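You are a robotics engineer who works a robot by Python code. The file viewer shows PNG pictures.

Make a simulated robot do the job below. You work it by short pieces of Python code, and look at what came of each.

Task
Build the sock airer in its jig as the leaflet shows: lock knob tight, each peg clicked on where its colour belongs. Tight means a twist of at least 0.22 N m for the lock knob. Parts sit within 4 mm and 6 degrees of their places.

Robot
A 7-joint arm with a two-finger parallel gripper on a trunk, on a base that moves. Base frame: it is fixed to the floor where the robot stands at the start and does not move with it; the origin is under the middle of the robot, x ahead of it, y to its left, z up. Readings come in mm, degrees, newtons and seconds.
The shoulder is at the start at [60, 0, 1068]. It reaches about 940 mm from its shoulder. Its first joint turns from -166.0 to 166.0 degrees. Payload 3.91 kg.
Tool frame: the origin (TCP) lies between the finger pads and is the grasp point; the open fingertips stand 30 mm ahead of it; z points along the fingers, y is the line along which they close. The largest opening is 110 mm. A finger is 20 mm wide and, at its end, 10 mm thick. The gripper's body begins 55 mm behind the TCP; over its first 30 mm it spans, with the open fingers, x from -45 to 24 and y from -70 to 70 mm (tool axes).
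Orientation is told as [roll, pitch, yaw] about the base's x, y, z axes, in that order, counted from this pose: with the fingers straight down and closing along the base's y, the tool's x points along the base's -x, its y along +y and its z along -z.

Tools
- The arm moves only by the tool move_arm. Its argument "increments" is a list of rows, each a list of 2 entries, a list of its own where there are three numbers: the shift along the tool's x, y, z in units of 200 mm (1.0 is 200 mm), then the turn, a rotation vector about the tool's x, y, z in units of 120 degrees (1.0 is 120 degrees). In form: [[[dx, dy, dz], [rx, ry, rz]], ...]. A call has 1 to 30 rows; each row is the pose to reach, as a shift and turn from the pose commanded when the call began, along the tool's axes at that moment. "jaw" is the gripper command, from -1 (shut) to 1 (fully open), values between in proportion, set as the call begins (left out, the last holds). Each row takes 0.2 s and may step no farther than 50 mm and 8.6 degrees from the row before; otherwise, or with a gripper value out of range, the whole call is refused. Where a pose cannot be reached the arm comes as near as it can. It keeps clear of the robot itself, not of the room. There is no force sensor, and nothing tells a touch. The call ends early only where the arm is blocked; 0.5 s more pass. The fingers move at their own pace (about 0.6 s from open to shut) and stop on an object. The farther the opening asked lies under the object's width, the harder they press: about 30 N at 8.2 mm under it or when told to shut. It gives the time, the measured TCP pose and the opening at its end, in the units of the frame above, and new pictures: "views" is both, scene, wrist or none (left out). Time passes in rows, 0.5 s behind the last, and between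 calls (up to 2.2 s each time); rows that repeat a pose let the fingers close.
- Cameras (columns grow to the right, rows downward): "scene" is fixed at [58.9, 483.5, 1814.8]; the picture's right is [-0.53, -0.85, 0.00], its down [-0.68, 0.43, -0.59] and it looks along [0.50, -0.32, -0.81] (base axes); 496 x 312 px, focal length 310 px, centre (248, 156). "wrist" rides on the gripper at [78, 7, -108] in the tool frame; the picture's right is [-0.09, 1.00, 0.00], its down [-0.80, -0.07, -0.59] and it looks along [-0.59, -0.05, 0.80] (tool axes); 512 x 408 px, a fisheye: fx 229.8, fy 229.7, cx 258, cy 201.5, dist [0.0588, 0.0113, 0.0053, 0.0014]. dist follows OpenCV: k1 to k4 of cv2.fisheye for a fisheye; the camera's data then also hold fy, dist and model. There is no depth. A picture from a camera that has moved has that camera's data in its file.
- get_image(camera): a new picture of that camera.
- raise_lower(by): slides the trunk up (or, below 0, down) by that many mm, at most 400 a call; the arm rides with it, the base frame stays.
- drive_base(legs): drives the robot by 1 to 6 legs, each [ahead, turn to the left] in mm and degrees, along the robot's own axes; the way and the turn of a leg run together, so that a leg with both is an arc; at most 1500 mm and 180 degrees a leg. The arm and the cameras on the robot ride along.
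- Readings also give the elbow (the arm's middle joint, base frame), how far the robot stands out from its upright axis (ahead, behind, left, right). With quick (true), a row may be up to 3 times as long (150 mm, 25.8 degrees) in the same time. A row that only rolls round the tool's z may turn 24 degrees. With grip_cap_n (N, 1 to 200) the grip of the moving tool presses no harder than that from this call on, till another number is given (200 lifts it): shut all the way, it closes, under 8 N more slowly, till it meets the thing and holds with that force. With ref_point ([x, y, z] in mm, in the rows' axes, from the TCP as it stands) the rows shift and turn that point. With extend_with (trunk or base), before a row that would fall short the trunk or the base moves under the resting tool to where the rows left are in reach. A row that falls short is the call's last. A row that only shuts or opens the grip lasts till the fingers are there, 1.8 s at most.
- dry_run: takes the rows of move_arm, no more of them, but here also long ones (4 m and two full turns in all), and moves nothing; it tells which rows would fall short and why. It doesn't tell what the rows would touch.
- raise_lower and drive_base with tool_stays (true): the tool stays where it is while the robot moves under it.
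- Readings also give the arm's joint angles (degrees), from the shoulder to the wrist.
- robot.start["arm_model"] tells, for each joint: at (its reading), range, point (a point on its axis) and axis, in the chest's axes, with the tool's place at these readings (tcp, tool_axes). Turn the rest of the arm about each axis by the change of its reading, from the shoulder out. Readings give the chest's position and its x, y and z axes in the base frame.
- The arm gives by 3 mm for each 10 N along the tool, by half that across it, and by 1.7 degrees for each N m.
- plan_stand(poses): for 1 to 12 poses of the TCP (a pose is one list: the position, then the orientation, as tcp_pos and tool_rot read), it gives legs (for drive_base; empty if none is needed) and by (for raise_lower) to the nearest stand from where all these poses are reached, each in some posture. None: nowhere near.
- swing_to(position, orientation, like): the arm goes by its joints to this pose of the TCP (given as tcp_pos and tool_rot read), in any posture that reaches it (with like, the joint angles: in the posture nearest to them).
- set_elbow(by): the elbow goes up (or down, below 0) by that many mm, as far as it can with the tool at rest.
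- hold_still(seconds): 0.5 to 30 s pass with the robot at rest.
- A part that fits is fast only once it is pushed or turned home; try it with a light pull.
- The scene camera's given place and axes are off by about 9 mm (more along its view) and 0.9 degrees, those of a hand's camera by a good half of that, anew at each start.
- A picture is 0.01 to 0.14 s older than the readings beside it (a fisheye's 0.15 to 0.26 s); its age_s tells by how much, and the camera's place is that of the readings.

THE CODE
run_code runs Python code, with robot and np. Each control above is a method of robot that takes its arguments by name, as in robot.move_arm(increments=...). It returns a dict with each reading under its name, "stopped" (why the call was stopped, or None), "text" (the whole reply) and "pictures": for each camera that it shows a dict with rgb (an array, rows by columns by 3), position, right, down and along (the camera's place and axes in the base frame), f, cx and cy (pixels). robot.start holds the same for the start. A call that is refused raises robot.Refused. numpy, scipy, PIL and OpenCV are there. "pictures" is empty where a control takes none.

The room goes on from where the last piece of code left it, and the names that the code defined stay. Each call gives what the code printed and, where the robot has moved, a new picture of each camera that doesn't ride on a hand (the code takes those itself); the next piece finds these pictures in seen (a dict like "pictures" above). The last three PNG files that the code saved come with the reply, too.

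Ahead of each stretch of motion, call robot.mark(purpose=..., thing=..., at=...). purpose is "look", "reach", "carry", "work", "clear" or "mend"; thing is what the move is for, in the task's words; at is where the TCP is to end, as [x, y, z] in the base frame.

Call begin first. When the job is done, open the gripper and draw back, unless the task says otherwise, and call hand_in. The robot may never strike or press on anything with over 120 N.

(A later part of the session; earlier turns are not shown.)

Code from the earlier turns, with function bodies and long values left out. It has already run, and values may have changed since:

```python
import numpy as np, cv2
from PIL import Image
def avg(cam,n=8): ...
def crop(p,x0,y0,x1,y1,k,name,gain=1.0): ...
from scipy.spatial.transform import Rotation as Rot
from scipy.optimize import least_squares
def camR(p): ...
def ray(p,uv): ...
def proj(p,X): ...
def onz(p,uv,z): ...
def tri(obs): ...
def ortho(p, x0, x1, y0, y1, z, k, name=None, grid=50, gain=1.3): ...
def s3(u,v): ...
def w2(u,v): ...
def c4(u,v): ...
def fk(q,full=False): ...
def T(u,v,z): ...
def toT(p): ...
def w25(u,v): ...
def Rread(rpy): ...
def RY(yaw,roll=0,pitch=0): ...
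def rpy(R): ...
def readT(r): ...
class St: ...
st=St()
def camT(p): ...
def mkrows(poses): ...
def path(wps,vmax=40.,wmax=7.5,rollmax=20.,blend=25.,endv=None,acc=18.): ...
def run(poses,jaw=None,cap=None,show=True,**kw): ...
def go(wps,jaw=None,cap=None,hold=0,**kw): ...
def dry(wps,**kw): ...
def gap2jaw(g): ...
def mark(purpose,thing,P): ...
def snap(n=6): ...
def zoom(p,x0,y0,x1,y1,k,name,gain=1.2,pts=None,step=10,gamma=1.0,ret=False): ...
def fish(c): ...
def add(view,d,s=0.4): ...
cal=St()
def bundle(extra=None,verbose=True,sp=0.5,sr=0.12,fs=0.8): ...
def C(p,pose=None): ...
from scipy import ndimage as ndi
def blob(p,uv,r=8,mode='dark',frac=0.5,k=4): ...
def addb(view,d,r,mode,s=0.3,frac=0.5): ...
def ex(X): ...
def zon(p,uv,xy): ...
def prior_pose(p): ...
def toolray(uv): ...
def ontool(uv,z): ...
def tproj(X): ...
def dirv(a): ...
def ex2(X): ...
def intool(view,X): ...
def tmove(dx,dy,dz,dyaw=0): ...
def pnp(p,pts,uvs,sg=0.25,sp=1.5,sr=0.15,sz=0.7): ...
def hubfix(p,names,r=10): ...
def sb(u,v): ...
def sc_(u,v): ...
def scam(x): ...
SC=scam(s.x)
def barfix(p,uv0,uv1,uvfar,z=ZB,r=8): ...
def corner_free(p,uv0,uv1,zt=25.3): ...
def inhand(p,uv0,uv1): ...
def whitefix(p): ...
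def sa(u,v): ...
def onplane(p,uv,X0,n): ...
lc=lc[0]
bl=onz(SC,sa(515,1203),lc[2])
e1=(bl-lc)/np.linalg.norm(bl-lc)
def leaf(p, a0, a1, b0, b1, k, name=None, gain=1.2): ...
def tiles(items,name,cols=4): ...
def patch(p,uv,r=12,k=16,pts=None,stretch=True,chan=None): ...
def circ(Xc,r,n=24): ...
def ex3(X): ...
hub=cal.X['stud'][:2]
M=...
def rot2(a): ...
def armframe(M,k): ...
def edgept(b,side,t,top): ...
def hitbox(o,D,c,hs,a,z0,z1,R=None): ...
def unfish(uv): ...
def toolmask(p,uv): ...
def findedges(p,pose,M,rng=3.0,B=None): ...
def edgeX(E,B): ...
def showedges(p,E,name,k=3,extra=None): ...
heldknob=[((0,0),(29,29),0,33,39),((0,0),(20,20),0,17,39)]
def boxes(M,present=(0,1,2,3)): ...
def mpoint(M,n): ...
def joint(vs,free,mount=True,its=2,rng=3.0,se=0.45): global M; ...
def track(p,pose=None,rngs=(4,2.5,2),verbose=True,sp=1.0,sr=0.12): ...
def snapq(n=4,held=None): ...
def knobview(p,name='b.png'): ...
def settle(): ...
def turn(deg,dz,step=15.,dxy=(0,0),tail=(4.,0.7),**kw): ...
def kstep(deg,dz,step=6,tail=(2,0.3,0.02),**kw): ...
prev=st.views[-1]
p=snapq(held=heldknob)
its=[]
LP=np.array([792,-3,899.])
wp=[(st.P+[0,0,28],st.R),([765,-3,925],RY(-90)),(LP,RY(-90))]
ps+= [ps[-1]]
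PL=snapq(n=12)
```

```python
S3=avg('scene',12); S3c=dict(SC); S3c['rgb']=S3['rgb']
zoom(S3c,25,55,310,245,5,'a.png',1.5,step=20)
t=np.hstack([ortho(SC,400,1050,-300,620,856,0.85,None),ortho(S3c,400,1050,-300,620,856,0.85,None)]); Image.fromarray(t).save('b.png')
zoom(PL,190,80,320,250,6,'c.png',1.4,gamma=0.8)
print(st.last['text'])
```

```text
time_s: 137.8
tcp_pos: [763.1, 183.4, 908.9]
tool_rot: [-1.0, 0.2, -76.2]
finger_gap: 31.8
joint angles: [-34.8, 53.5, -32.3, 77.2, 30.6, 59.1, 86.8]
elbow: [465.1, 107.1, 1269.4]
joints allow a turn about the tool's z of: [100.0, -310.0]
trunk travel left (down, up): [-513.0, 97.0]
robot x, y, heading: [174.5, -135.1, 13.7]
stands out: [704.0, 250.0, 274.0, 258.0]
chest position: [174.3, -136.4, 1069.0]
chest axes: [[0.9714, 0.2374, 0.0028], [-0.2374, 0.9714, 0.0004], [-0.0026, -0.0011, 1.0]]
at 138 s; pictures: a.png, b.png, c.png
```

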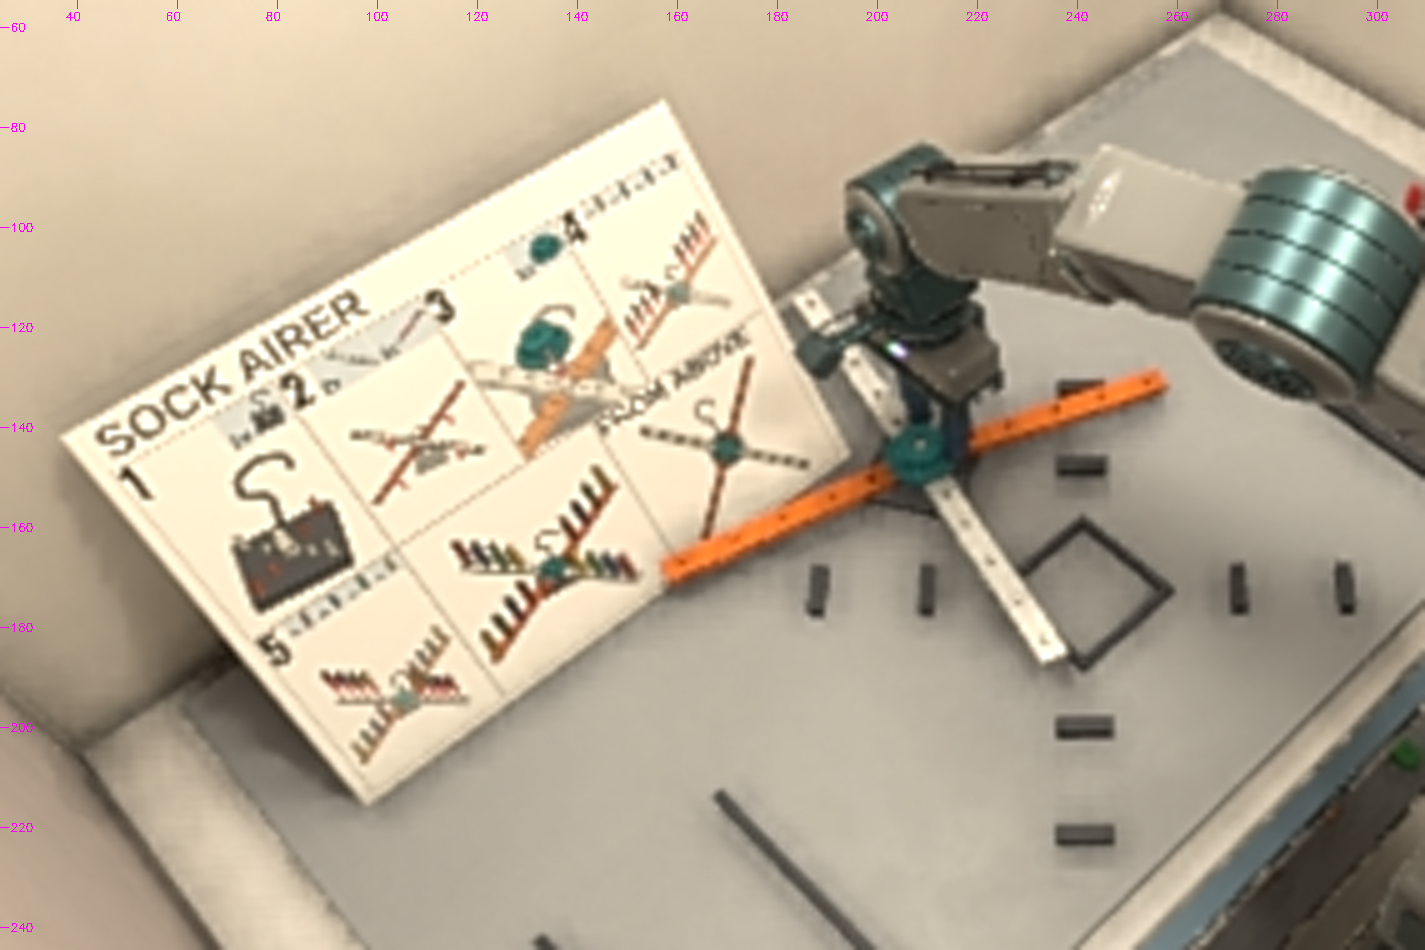

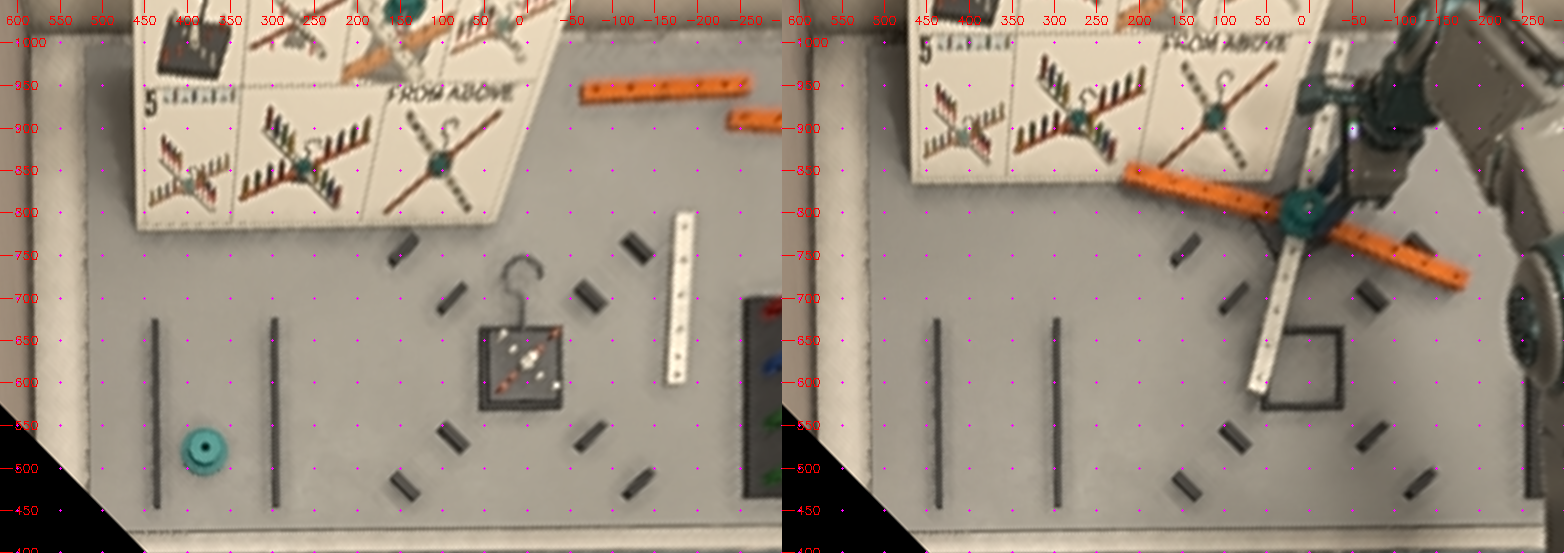

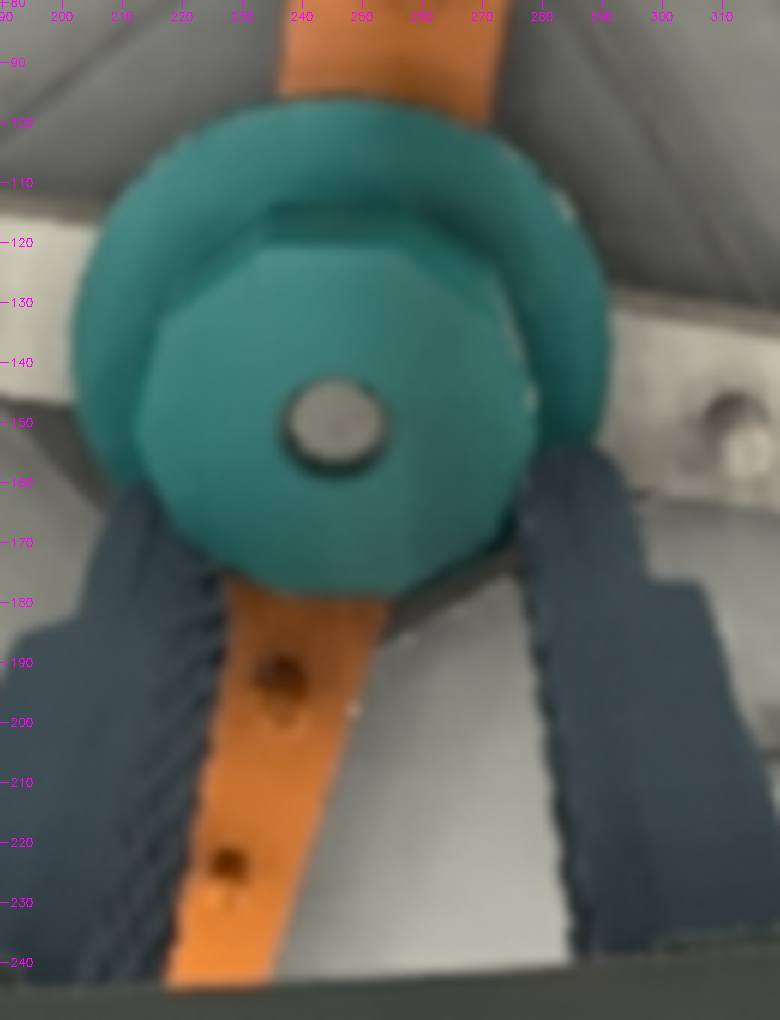

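```python
PL['present']=(); PL['occ']=[]
PL['cmd_true']=PL['cmd']; PL['cmd']=PL['read']; cal.pose.pop(PL['id'])
track(PL,sp=1.5,sr=0.15,rngs=(3,2,2))
def local(n):
    X=mpoint(M,n); d=X-np.array([M['hx'],M['hy'],870.]); return d
def fitairer(p,obs,x0):
    c=C(p); L=np.array([local(n) for n in obs]); uv=np.array(list(obs.values()))
    def f(x): return ((proj(c,L@Rot.from_euler('xyz',x[3:],degrees=True).as_matrix().T+x[:3])-uv)/0.7).ravel()
    s=least_squares(f,x0,loss='soft_l1'); print(s.x,np.abs(s.fun*0.7).max(),np.sqrt(np.diag(np.linalg.inv(s.jac.T@s.jac)))); return s.x
obs=dict(stud=(245.5,149.8),wNo=w25(442,332),wN0=w25(323,320),wN1=w25(198,312),wN2=w25(94,306),wFo=w25(787,386),wF0=w25(895,399),wF1=w25(1010,422),wF2=w25(1101,442),wF3=w25(1172,460),oNo=w25(649,175),oN0=w25(669,21),oFo=w25(591,491),oF0=w25(569,567))
AX_=fitairer(PL,obs,[787,17,870,0,0,-60])
c=C(PL); kc=onz(c,(245.5,149.8),AX_[2]+16.5)
for uv in [(233.5,120.8),(256.5,121),(216.5,133.5),(212,152),(234,178.7),(255.5,179)]:
    d=onz(c,uv,AX_[2]+17.5)-kc; print(np.hypot(*d[:2]).round(1),((np.degrees(np.arctan2(d[1],d[0]))-AX_[5])%36).round(1))
q=st.views[52]; print('before',[(np.degrees(np.arctan2(330-a,330-b))%36).round(1) for a,b in [(398,525),(500,450),(537,325),(268,528)]])
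print('leaflet corner now',onz(c,w25(811,205),855.6),'was',lc)
print('scene', onz(S3c,(194.7,145.5),855.6),onz(S3c,(97.8,215.8),855.6),'was',onz(SC,sb(268,380),855.6),bl)
print('tops',onplane(S3c,(157.3,74.3),onz(S3c,(194.7,145.5),855.6),e1),onplane(S3c,(36.2,141.8),onz(S3c,(97.8,215.8),855.6),e1))
```

```text
track 53 n 197 mad 0.08 pos [784.86  -2.77 908.29] err [ 0.04  1.15 -0.61 -0.17 -0.13  0.03] sd [0.12 0.2  0.26]
[783.13  17.86 869.93   0.55   2.45 -59.39] 6.379508587326369 [0.23 0.19 0.31 0.48 0.49 0.15]
18.6 19.2
18.6 16.5
19.0 20.8
19.4 20.7
20.3 14.7
19.8 17.1
before [np.float64(19.2), np.float64(18.8), np.float64(19.4), np.float64(18.6)]
leaflet corner now [835.14  47.21 855.6 ] was [784.93  38.64 855.61]
scene [838.33  46.52 855.6 ] [835.11 468.11 855.6 ] was [787.78  40.16 855.6 ] [779.53 459.16 855.61]
tops [ 982.39   48.37 1122.25] [1130.66  471.91  995.07]
at 138 s; pictures: none, as the robot has not moved
```

```python
mark('mend','sock airer',[784,-3,913])
Pact=cal.pose[PL['id']][0]
run([((st.P+Pact)/2,st.R),(Pact+[0,0,0.3],st.R)])
run([(st.P+[0,0,0.5],st.R),(st.P+[0,0,5],st.R),(st.P+[0,0,5.2],st.R)],jaw=gap2jaw(52))
p=snapq(n=8); p['present']=(); p['occ']=[]; track(p,rngs=(3,2,2)); PM=p
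crop(p,0,0,512,408,2.5,'a.png',1.2)
tiles([patch(PL,(350,14),r=16,k=20),patch(p,(350,14),r=16,k=20)],'b.png',2)
```

```text
t138.5 n2 cmd [784.86  -2.77 908.59] [  0.   0. -90.] err [-1.21 -0.45 -0.39] [-0.1  0.4 -0.5] gap 31.0 q [-35.6, 52.5, -32.6, 78.8, 30.5, 57.9, 87.1] trunk 97.0
t139.9 n3 cmd [784.86  -2.77 913.79] [  0.   0. -90.] err [-0.65 -1.1  -0.89] [ 0.   0.  -0.3] gap 51.8 q [-35.8, 52.0, -32.8, 78.8, 30.2, 58.0, 87.1] trunk 97.0
track 54 n 203 mad 0.09 pos [785.37  -1.61 913.37] err [ 0.51  1.16 -0.42 -0.13  0.   -0.13] sd [0.12 0.19 0.25]
at 140 s; pictures: scene, a.png, b.png
```

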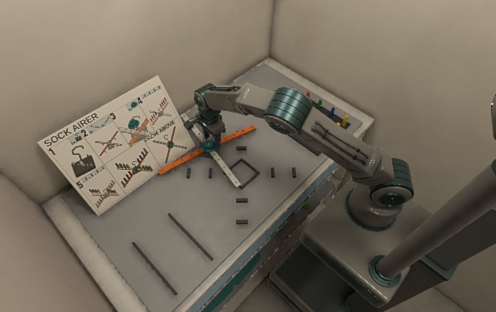

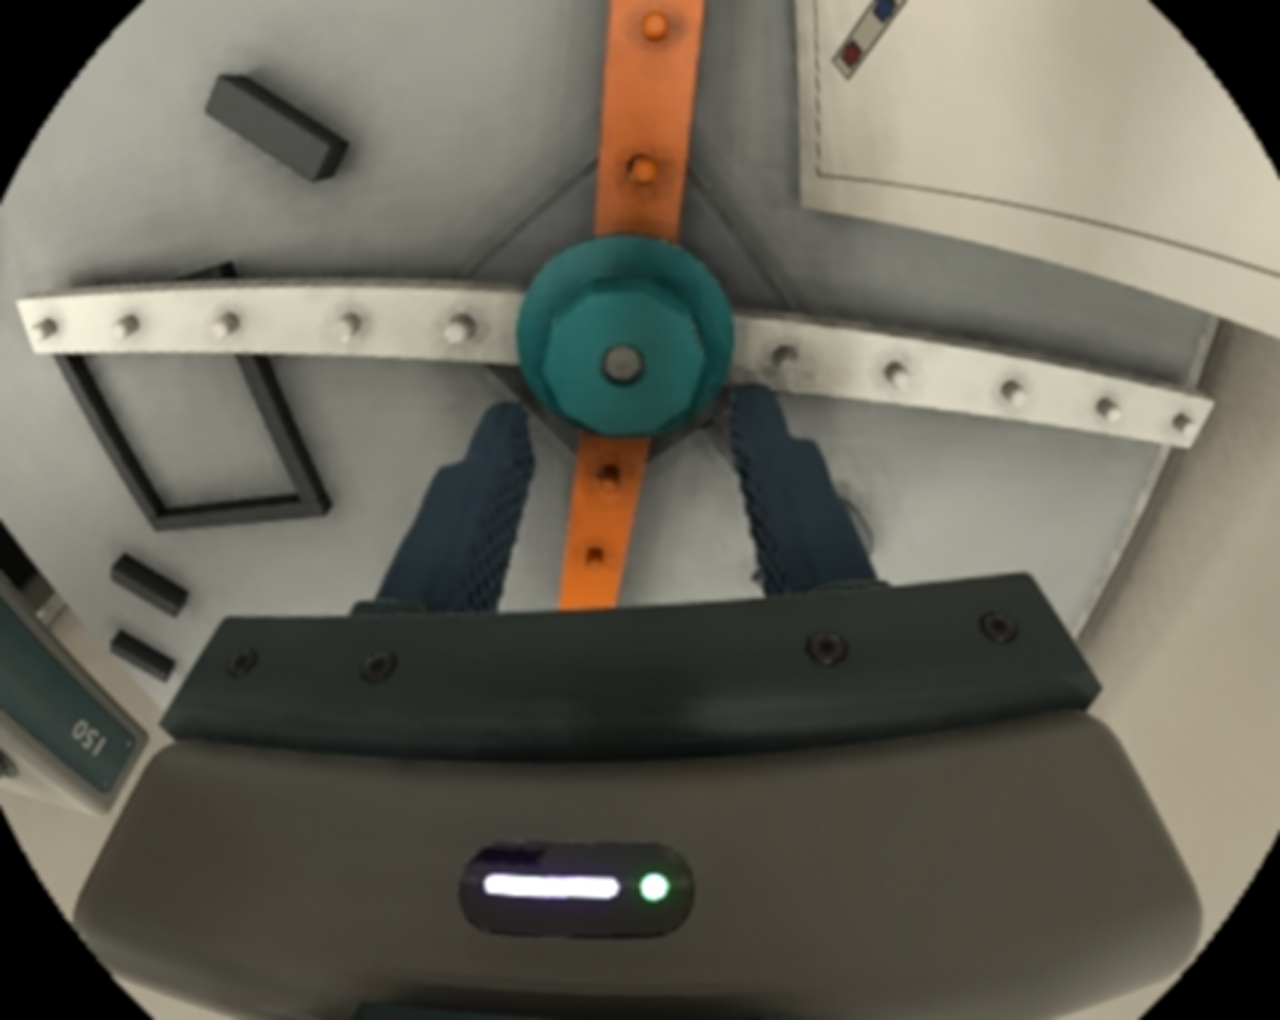

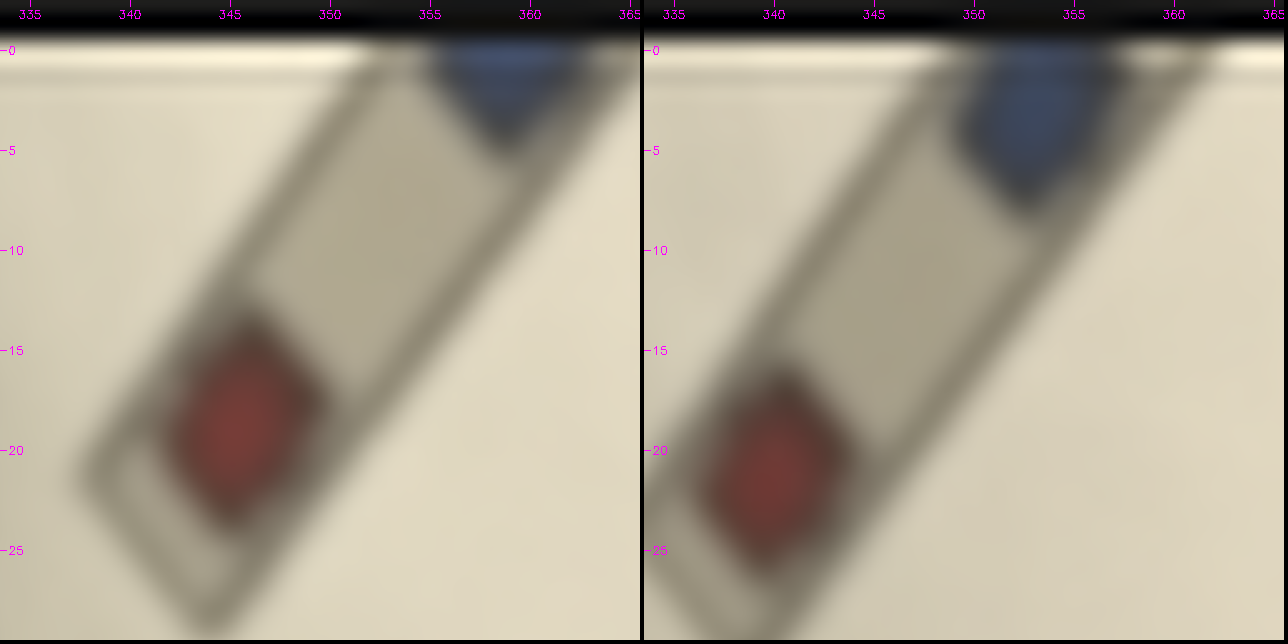

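```python
def fitairer(p,obs,x0):
    c=C(p); L=np.array([local(n) for n in obs]); uv=np.array(list(obs.values()))
    def f(x): return ((proj(c,L@Rot.from_euler('xyz',x[3:],degrees=True).as_matrix().T+x[:3])-uv)/0.7).ravel()
    s=least_squares(f,x0,loss='soft_l1'); print(s.x,np.sqrt(np.diag(np.linalg.inv(s.jac.T@s.jac)))); print(dict(zip(obs,(s.fun*0.7).reshape(-1,2).round(1).tolist()))); return s.x
obs=dict(stud=w25(622,363),wNo=w25(456,329),wN0=w25(345,327),wN1=w25(222,325),wN2=w25(122,327),wN3=w25(41,328),wFo=w25(789,360),wF0=w25(900,376),wF1=w25(1017,395),wF2=w25(1111,411),wF3=w25(1184,423),oNo=w25(644,170),oN0=w25(655,25),oFo=w25(609,481),oF0=w25(594,561))
AX_=fitairer(PM,obs,[787,17,870,0,0,-56])
c=C(PM); kc=onz(c,w25(622,363),AX_[2]+16.2); print(kc)
zoom(PM,195,85,305,185,8,'c.png',1.6,gamma=0.8)
```

```text
[786.01  18.84 868.82   0.17  -0.11 -56.26] [0.21 0.21 0.32 0.47 0.48 0.13]
{'stud': [0.0, -3.1], 'wNo': [0.0, 0.4], 'wN0': [-0.5, -0.9], 'wN1': [-0.0, 0.2], 'wN2': [0.2, 0.6], 'wN3': [0.3, 1.8], 'wFo': [0.1, -0.1], 'wF0': [-0.6, -0.2], 'wF1': [-0.6, 0.3], 'wF2': [-0.7, 1.4], 'wF3': [0.0, 3.2], 'oNo': [-1.6, -1.7], 'oN0': [0.9, -1.0], 'oFo': [1.0, 0.0], 'oF0': [4.0, 0.1]}
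[785.72  16.85 885.02]
at 140 s; pictures: c.png
```

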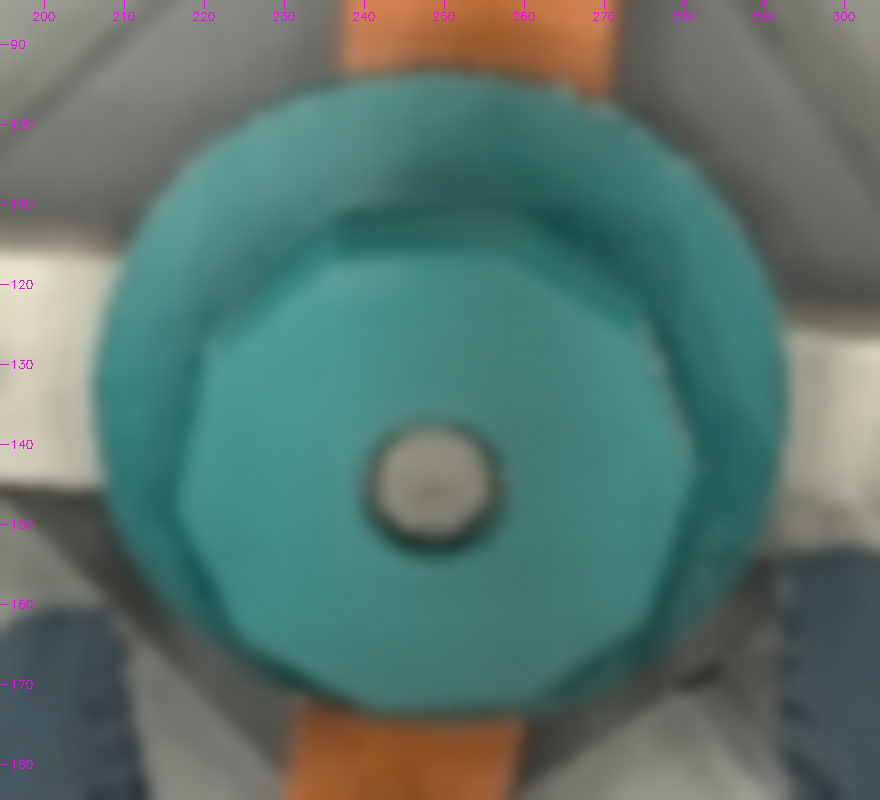

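```python
mark('mend','sock airer',[785.3,16.5,908])
g=np.array([785.3,16.4,908.3])
go([(g+[0,0,4],RY(-100)),(g,RY(-100))],vmax=12,endv=3,blend=3,acc=8,wmax=5)
run([(st.P,st.R)],jaw=-1,cap=25)
p=snapq(n=6); p['present']=(); p['occ']=[]; track(p,rngs=(3,2,2)); PN=p
crop(p,0,0,512,408,2.5,'a.png',1.2)
```

```text
t141.0 n4 cmd [785.3  16.4 908.3] [   0.    0. -100.] err [ 0.26  0.3  -0.5 ] [-0.08  0.12  0.2 ] gap 51.8 q [-38.0, 53.9, -34.4, 77.3, 32.3, 58.7, 97.6] trunk 97.0
t142.0 n1 cmd [785.3  16.4 908.3] [   0.    0. -100.] err [-0.3   0.13 -0.5 ] [-0.1   0.02  0.2 ] gap 35.1 q [-38.1, 53.9, -34.4, 77.4, 32.2, 58.6, 97.6] trunk 97.0
track 55 n 118 mad 0.09 pos [784.94  17.06 906.65] err [-0.36  0.66 -1.65  0.08  0.12  0.11] sd [0.21 0.2  0.47]
at 142 s; pictures: scene, a.png
```

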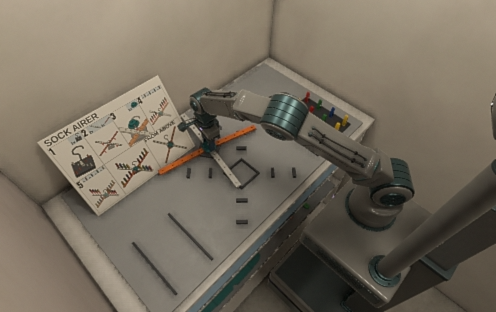

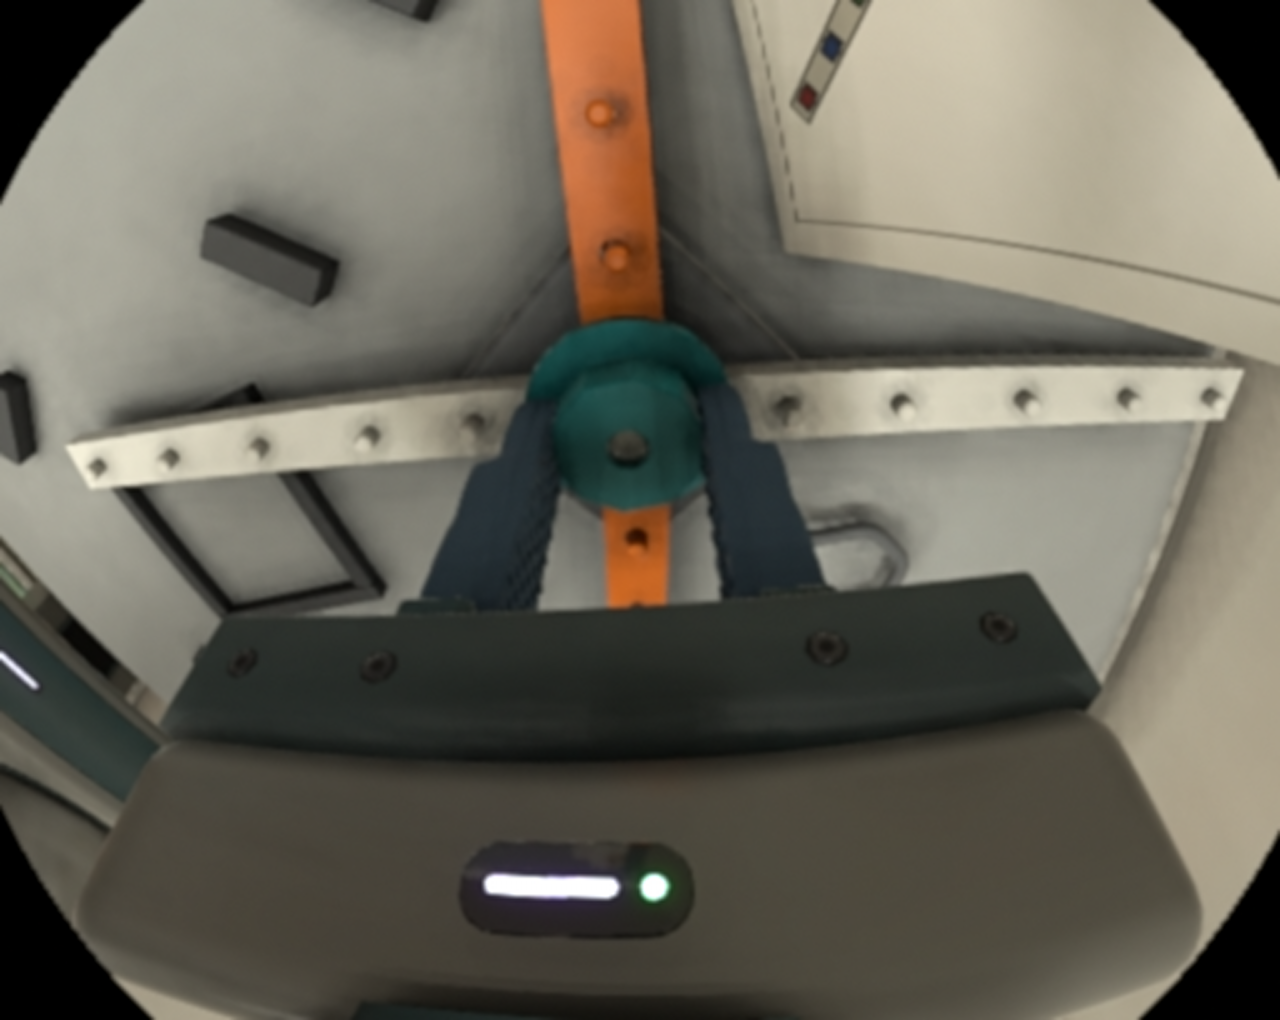

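```python
mark('mend','sock airer',[616.6,6.3,908])
y1=-100+56.3
wp=[(st.P+[-4,0,24],st.R),([622,6.5,931],RY(-98)),([616.6,6.3,929],RY(y1)),([616.6,6.3,920],RY(y1))]
ps=path(wp,vmax=26,wmax=7,endv=3,blend=12,acc=10); run(ps+[ps[-1]])
p=snapq(n=6); p['present']=(); p['occ']=[]; track(p,rngs=(3,2,2)); PO=p
crop(p,0,0,512,408,2.5,'a.png',1.2)
zoom(p,150,60,360,250,6,'b.png',1.5,gamma=0.8)
```

```text
t145.9 n19 cmd [616.6   6.3 920. ] [  0.    0.  -43.7] err [ 0.54  0.08 -0.2 ] [-0.14 -0.   -0.  ] gap 34.8 q [-43.2, 30.7, -24.3, 114.8, 19.4, 38.4, 50.2] trunk 97.0
track 56 n 124 mad 0.1 pos [616.31   6.97 921.28] err [-0.29  0.67  1.28 -0.21  0.03 -0.08] sd [0.13 0.14 0.09]
at 146 s; pictures: scene, a.png, b.png
```

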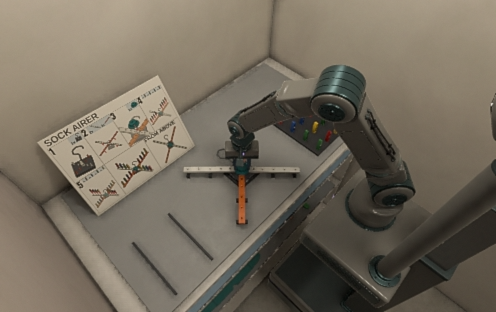

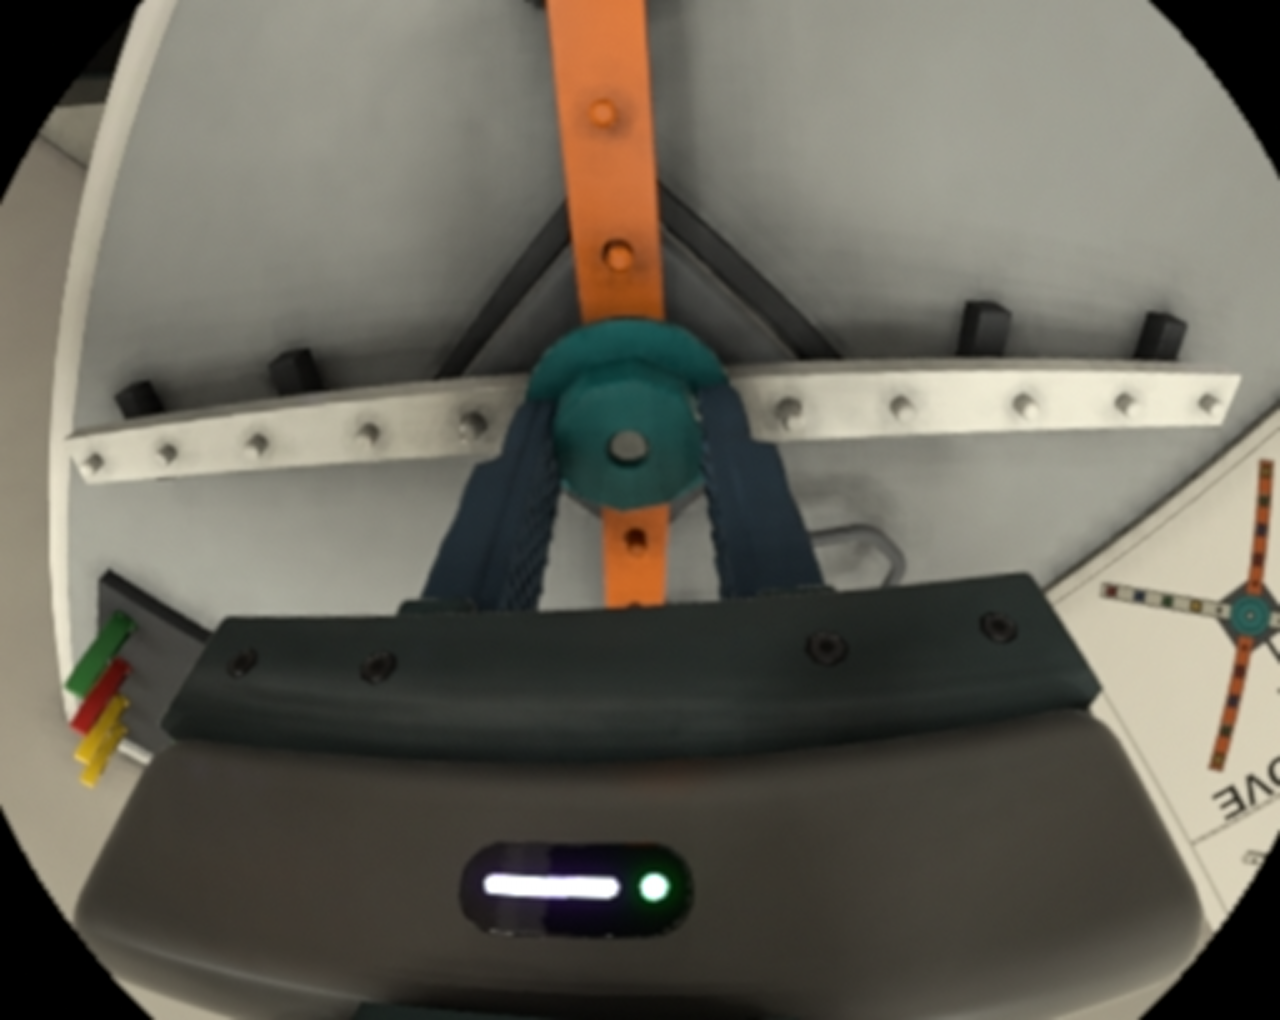

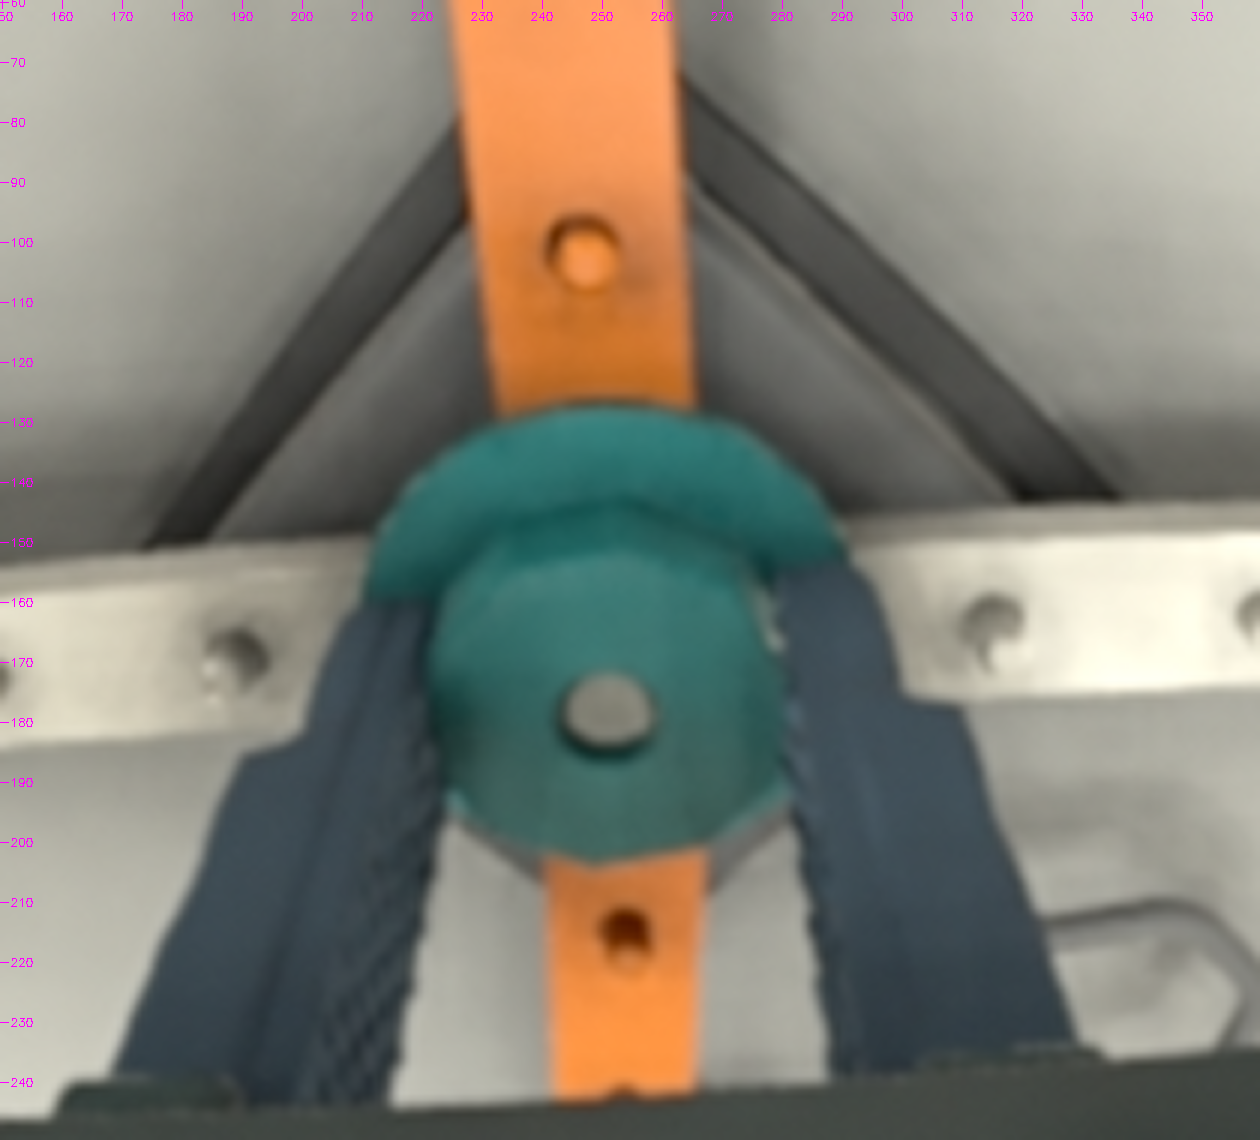

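```python
tiles([patch(PO,uv,chan=0) for uv in [(247,102),(254,216),(188,171),(316,166),(251,178),(241,45),(147,174),(361,163)]],'a.png')
```

```text
at 146 s; pictures: a.png
```

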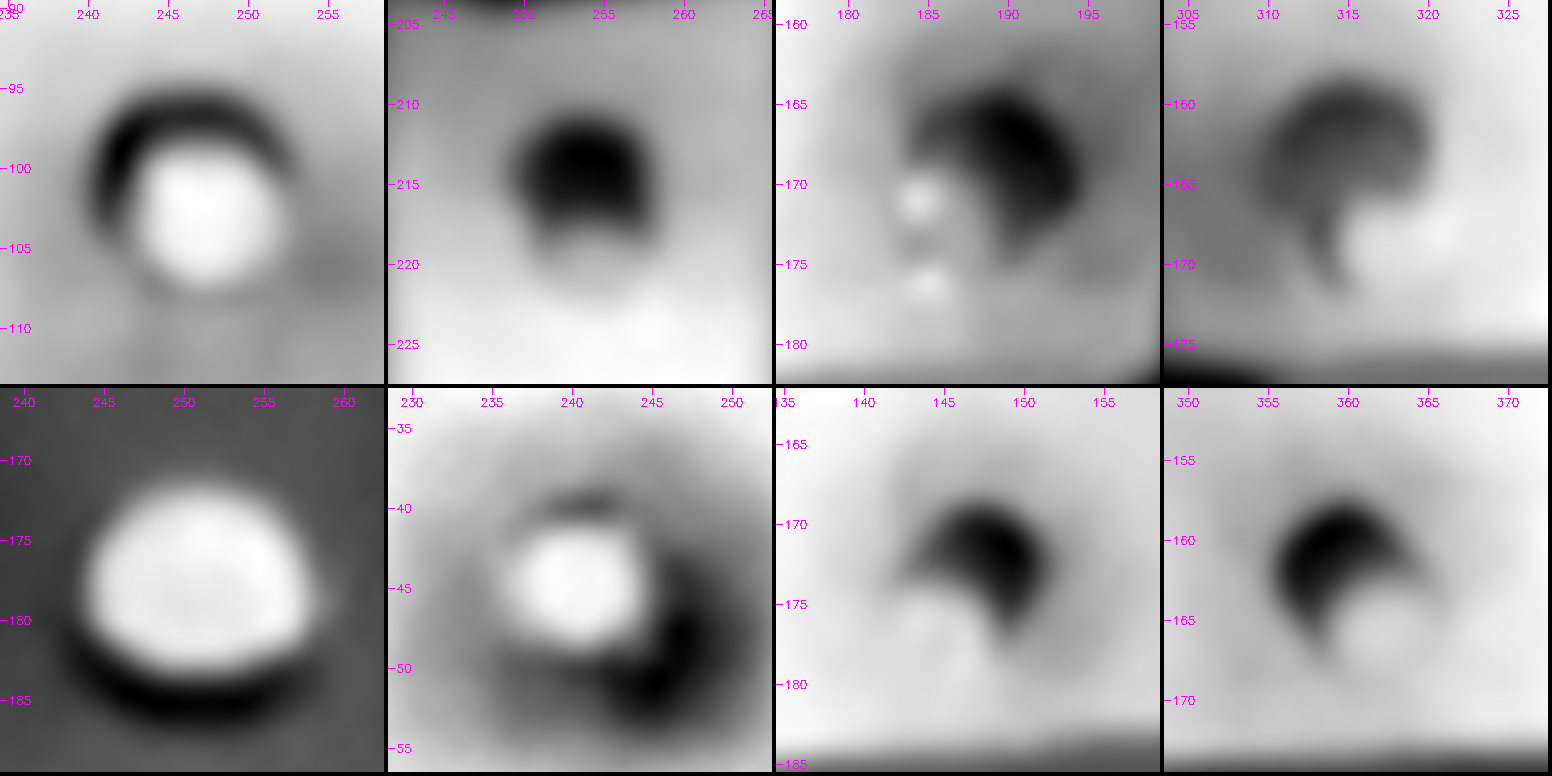

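```python
def fithub(p,obs,x0,st_=0.6):
    c=C(p); L=np.array([local(n) for n in obs]); uv=np.array(list(obs.values()))
    def f(x): return np.r_[((proj(c,L@Rot.from_euler('xyz',x[3:],degrees=True).as_matrix().T+x[:3])-uv)/0.4).ravel(),x[3:5]/st_]
    s=least_squares(f,x0,loss='soft_l1'); print(s.x,np.sqrt(np.diag(np.linalg.inv(s.jac.T@s.jac)))); print(dict(zip(obs,(s.fun[:-2]*0.4).reshape(-1,2).round(1).tolist()))); return s.x
obs=dict(stud=(251.0,177.8),oNo=(247.4,102.9),oFo=(254.2,219.6),wNo=(185.8,172.5),wFo=(318.2,168.8))
HX=fithub(PO,obs,[617,6.5,883,0,0,0])
c=C(PO)
for n,uv in dict(oN0=(240.6,45.2),wN0=(144.7,176.8),wF0=(362.3,165.7),wN3=w25(91,465),wF3=w25(1211,408)).items():
    X_=onz(c,uv,HX[2]+7.1); d=X_[:2]-HX[:2]; print(n,X_,np.linalg.norm(d).round(1),np.degrees(np.arctan2(d[1],d[0])).round(2))
print(M['hx'],M['hy'],M['a'])
```

```text
[615.6    7.84 885.78   0.82   0.55  -2.19] [0.26 0.3  0.59 0.61 0.59 0.22]
{'stud': [-0.2, -0.1], 'oNo': [0.1, -0.2], 'oFo': [-0.0, 0.4], 'wNo': [0.3, 0.1], 'wFo': [-0.2, -0.1]}
oN0 [563.63  60.07 892.88] 73.7 134.85
wN0 [562.63 -43.68 892.88] 73.9 -135.8
wF0 [667.52  59.71 892.88] 73.4 44.97
wN3 [ 478.88 -122.81  892.88] 189.1 -136.3
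wF3 [747.15 142.52 892.88] 188.3 45.67
616.8828944077698 6.564404701571868 45.45176139842715
at 146 s; pictures: none, as the robot has not moved
```

```python
y2=y1+2.2
t=(st.P+[0.9,-0.9,-7],RY(y2))
run([((st.P+t[0])/2,RY(y2)),t,t,t])
p=snapq(n=6); p['present']=(); p['occ']=[]; track(p,rngs=(3,2,2)); PP=p
def retrack(p0,p1,obs,r=7):
    out={}
    for n,uv in obs.items():
        x,y=int(round(uv[0])),int(round(uv[1])); g0=p0['rgb'][...,0]; g1=p1['rgb'][...,0]
        res=cv2.matchTemplate(g1[y-r-4:y+r+5,x-r-4:x+r+5],g0[y-r:y+r+1,x-r:x+r+1],cv2.TM_CCOEFF_NORMED)
        z=ndi.zoom(res,10,order=3,grid_mode=False); j=np.unravel_index(z.argmax(),z.shape); d=np.array([j[1],j[0]])*8/(z.shape[0]-1)-4; out[n]=np.array(uv)+d; print(n,d,end=' ')
    print(); return out
obs2=retrack(PO,PP,obs)
HX=fithub(PP,obs2,[617,6.5,877,0,0,0])
zoom(p,150,60,360,250,6,'b.png',1.5,gamma=0.8)
```

```text
t146.8 n4 cmd [617.5   5.4 913. ] [  0.    0.  -41.5] err [-0.5  -0.43  0.8 ] [-0.21 -0.08 -0.3 ] gap 34.8 q [-42.4, 31.3, -23.3, 115.0, 19.5, 37.4, 48.2] trunk 97.0
track 57 n 118 mad 0.09 pos [616.41   6.44 913.39] err [-1.09  1.04  0.39 -0.23 -0.14 -0.33] sd [0.12 0.12 0.09]
stud [-0.04  0.04] oNo [-0.04  0.04] oFo [-0.13 -0.04] wNo [0.04 0.04] wFo [-0.04 -0.13] 
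[615.74   7.23 877.82   0.78   0.54  -0.25] [0.26 0.3  0.58 0.59 0.56 0.21]
{'stud': [-0.1, -0.1], 'oNo': [0.1, -0.2], 'oFo': [0.0, 0.4], 'wNo': [0.2, 0.1], 'wFo': [-0.3, -0.0]}
at 147 s; pictures: scene, b.png
```

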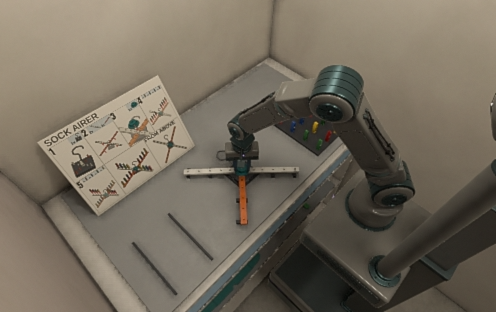

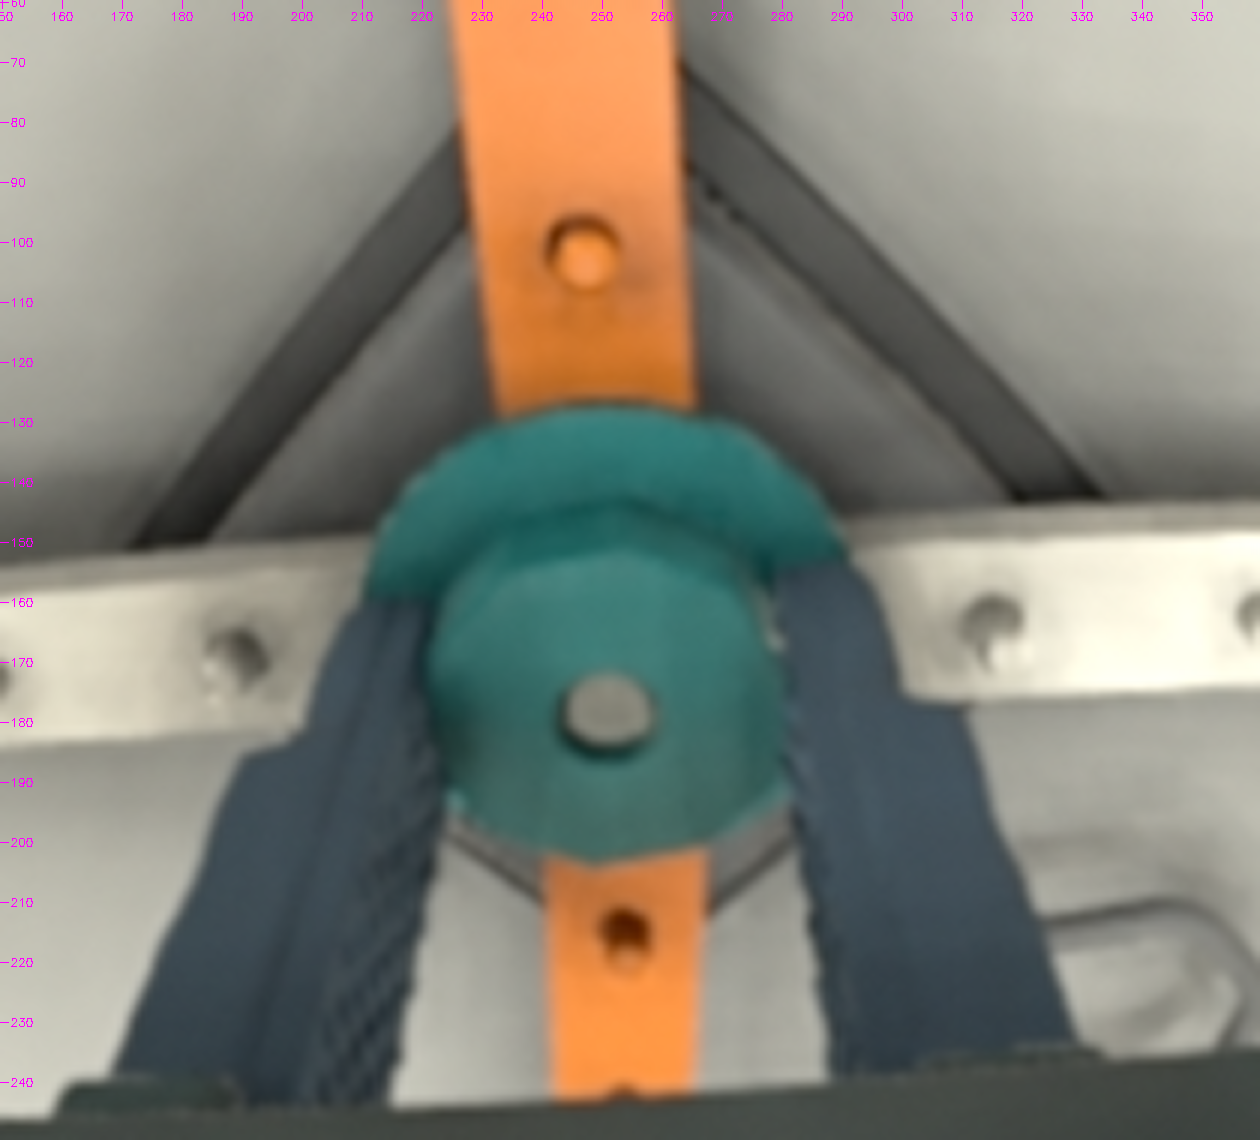

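```python
y2+=0.2
P1=st.P+[1.0,-0.6,0]
run([(P1,RY(y2)),(P1+[0,0,-2],RY(y2)),(P1+[0,0,-4.5],RY(y2)),(P1+[0,0,-6.5],RY(y2)),(P1+[0,0,-6.6],RY(y2)),(P1+[0,0,-6.6],RY(y2))])
p=snapq(n=6); p['present']=(); p['occ']=[]; track(p,rngs=(3,2,2)); PQ=p
obs3=retrack(PO,PQ,obs)
HX=fithub(PQ,obs3,[617,6.5,871,0,0,0])
zoom(p,150,60,360,250,6,'b.png',1.5,gamma=0.8)
```

```text
t148.1 n6 cmd [618.5   4.8 906.4] [  0.    0.  -41.3] err [-1.12  0.9  -0.5 ] [-0.21 -0.08 -0.1 ] gap 34.7 q [-41.8, 32.1, -22.8, 114.9, 19.8, 36.7, 47.4] trunk 97.0
track 58 n 121 mad 0.06 pos [617.59   5.98 907.  ] err [-0.91  1.18  0.6  -0.19 -0.04 -0.06] sd [0.09 0.1  0.08]
stud [-0.13 -0.22] oNo [ 0.58 -0.04] oFo [-0.85 -0.67] wNo [-0.04 -0.58] wFo [-0.04  0.04] 
[616.76   6.8  871.17   0.91   0.88  -0.3 ] [0.28 0.37 0.68 0.72 0.71 0.23]
{'stud': [-0.1, -0.1], 'oNo': [0.1, -0.3], 'oFo': [0.2, 0.6], 'wNo': [0.2, 0.0], 'wFo': [-0.5, 0.0]}
at 148 s; pictures: scene, b.png
```

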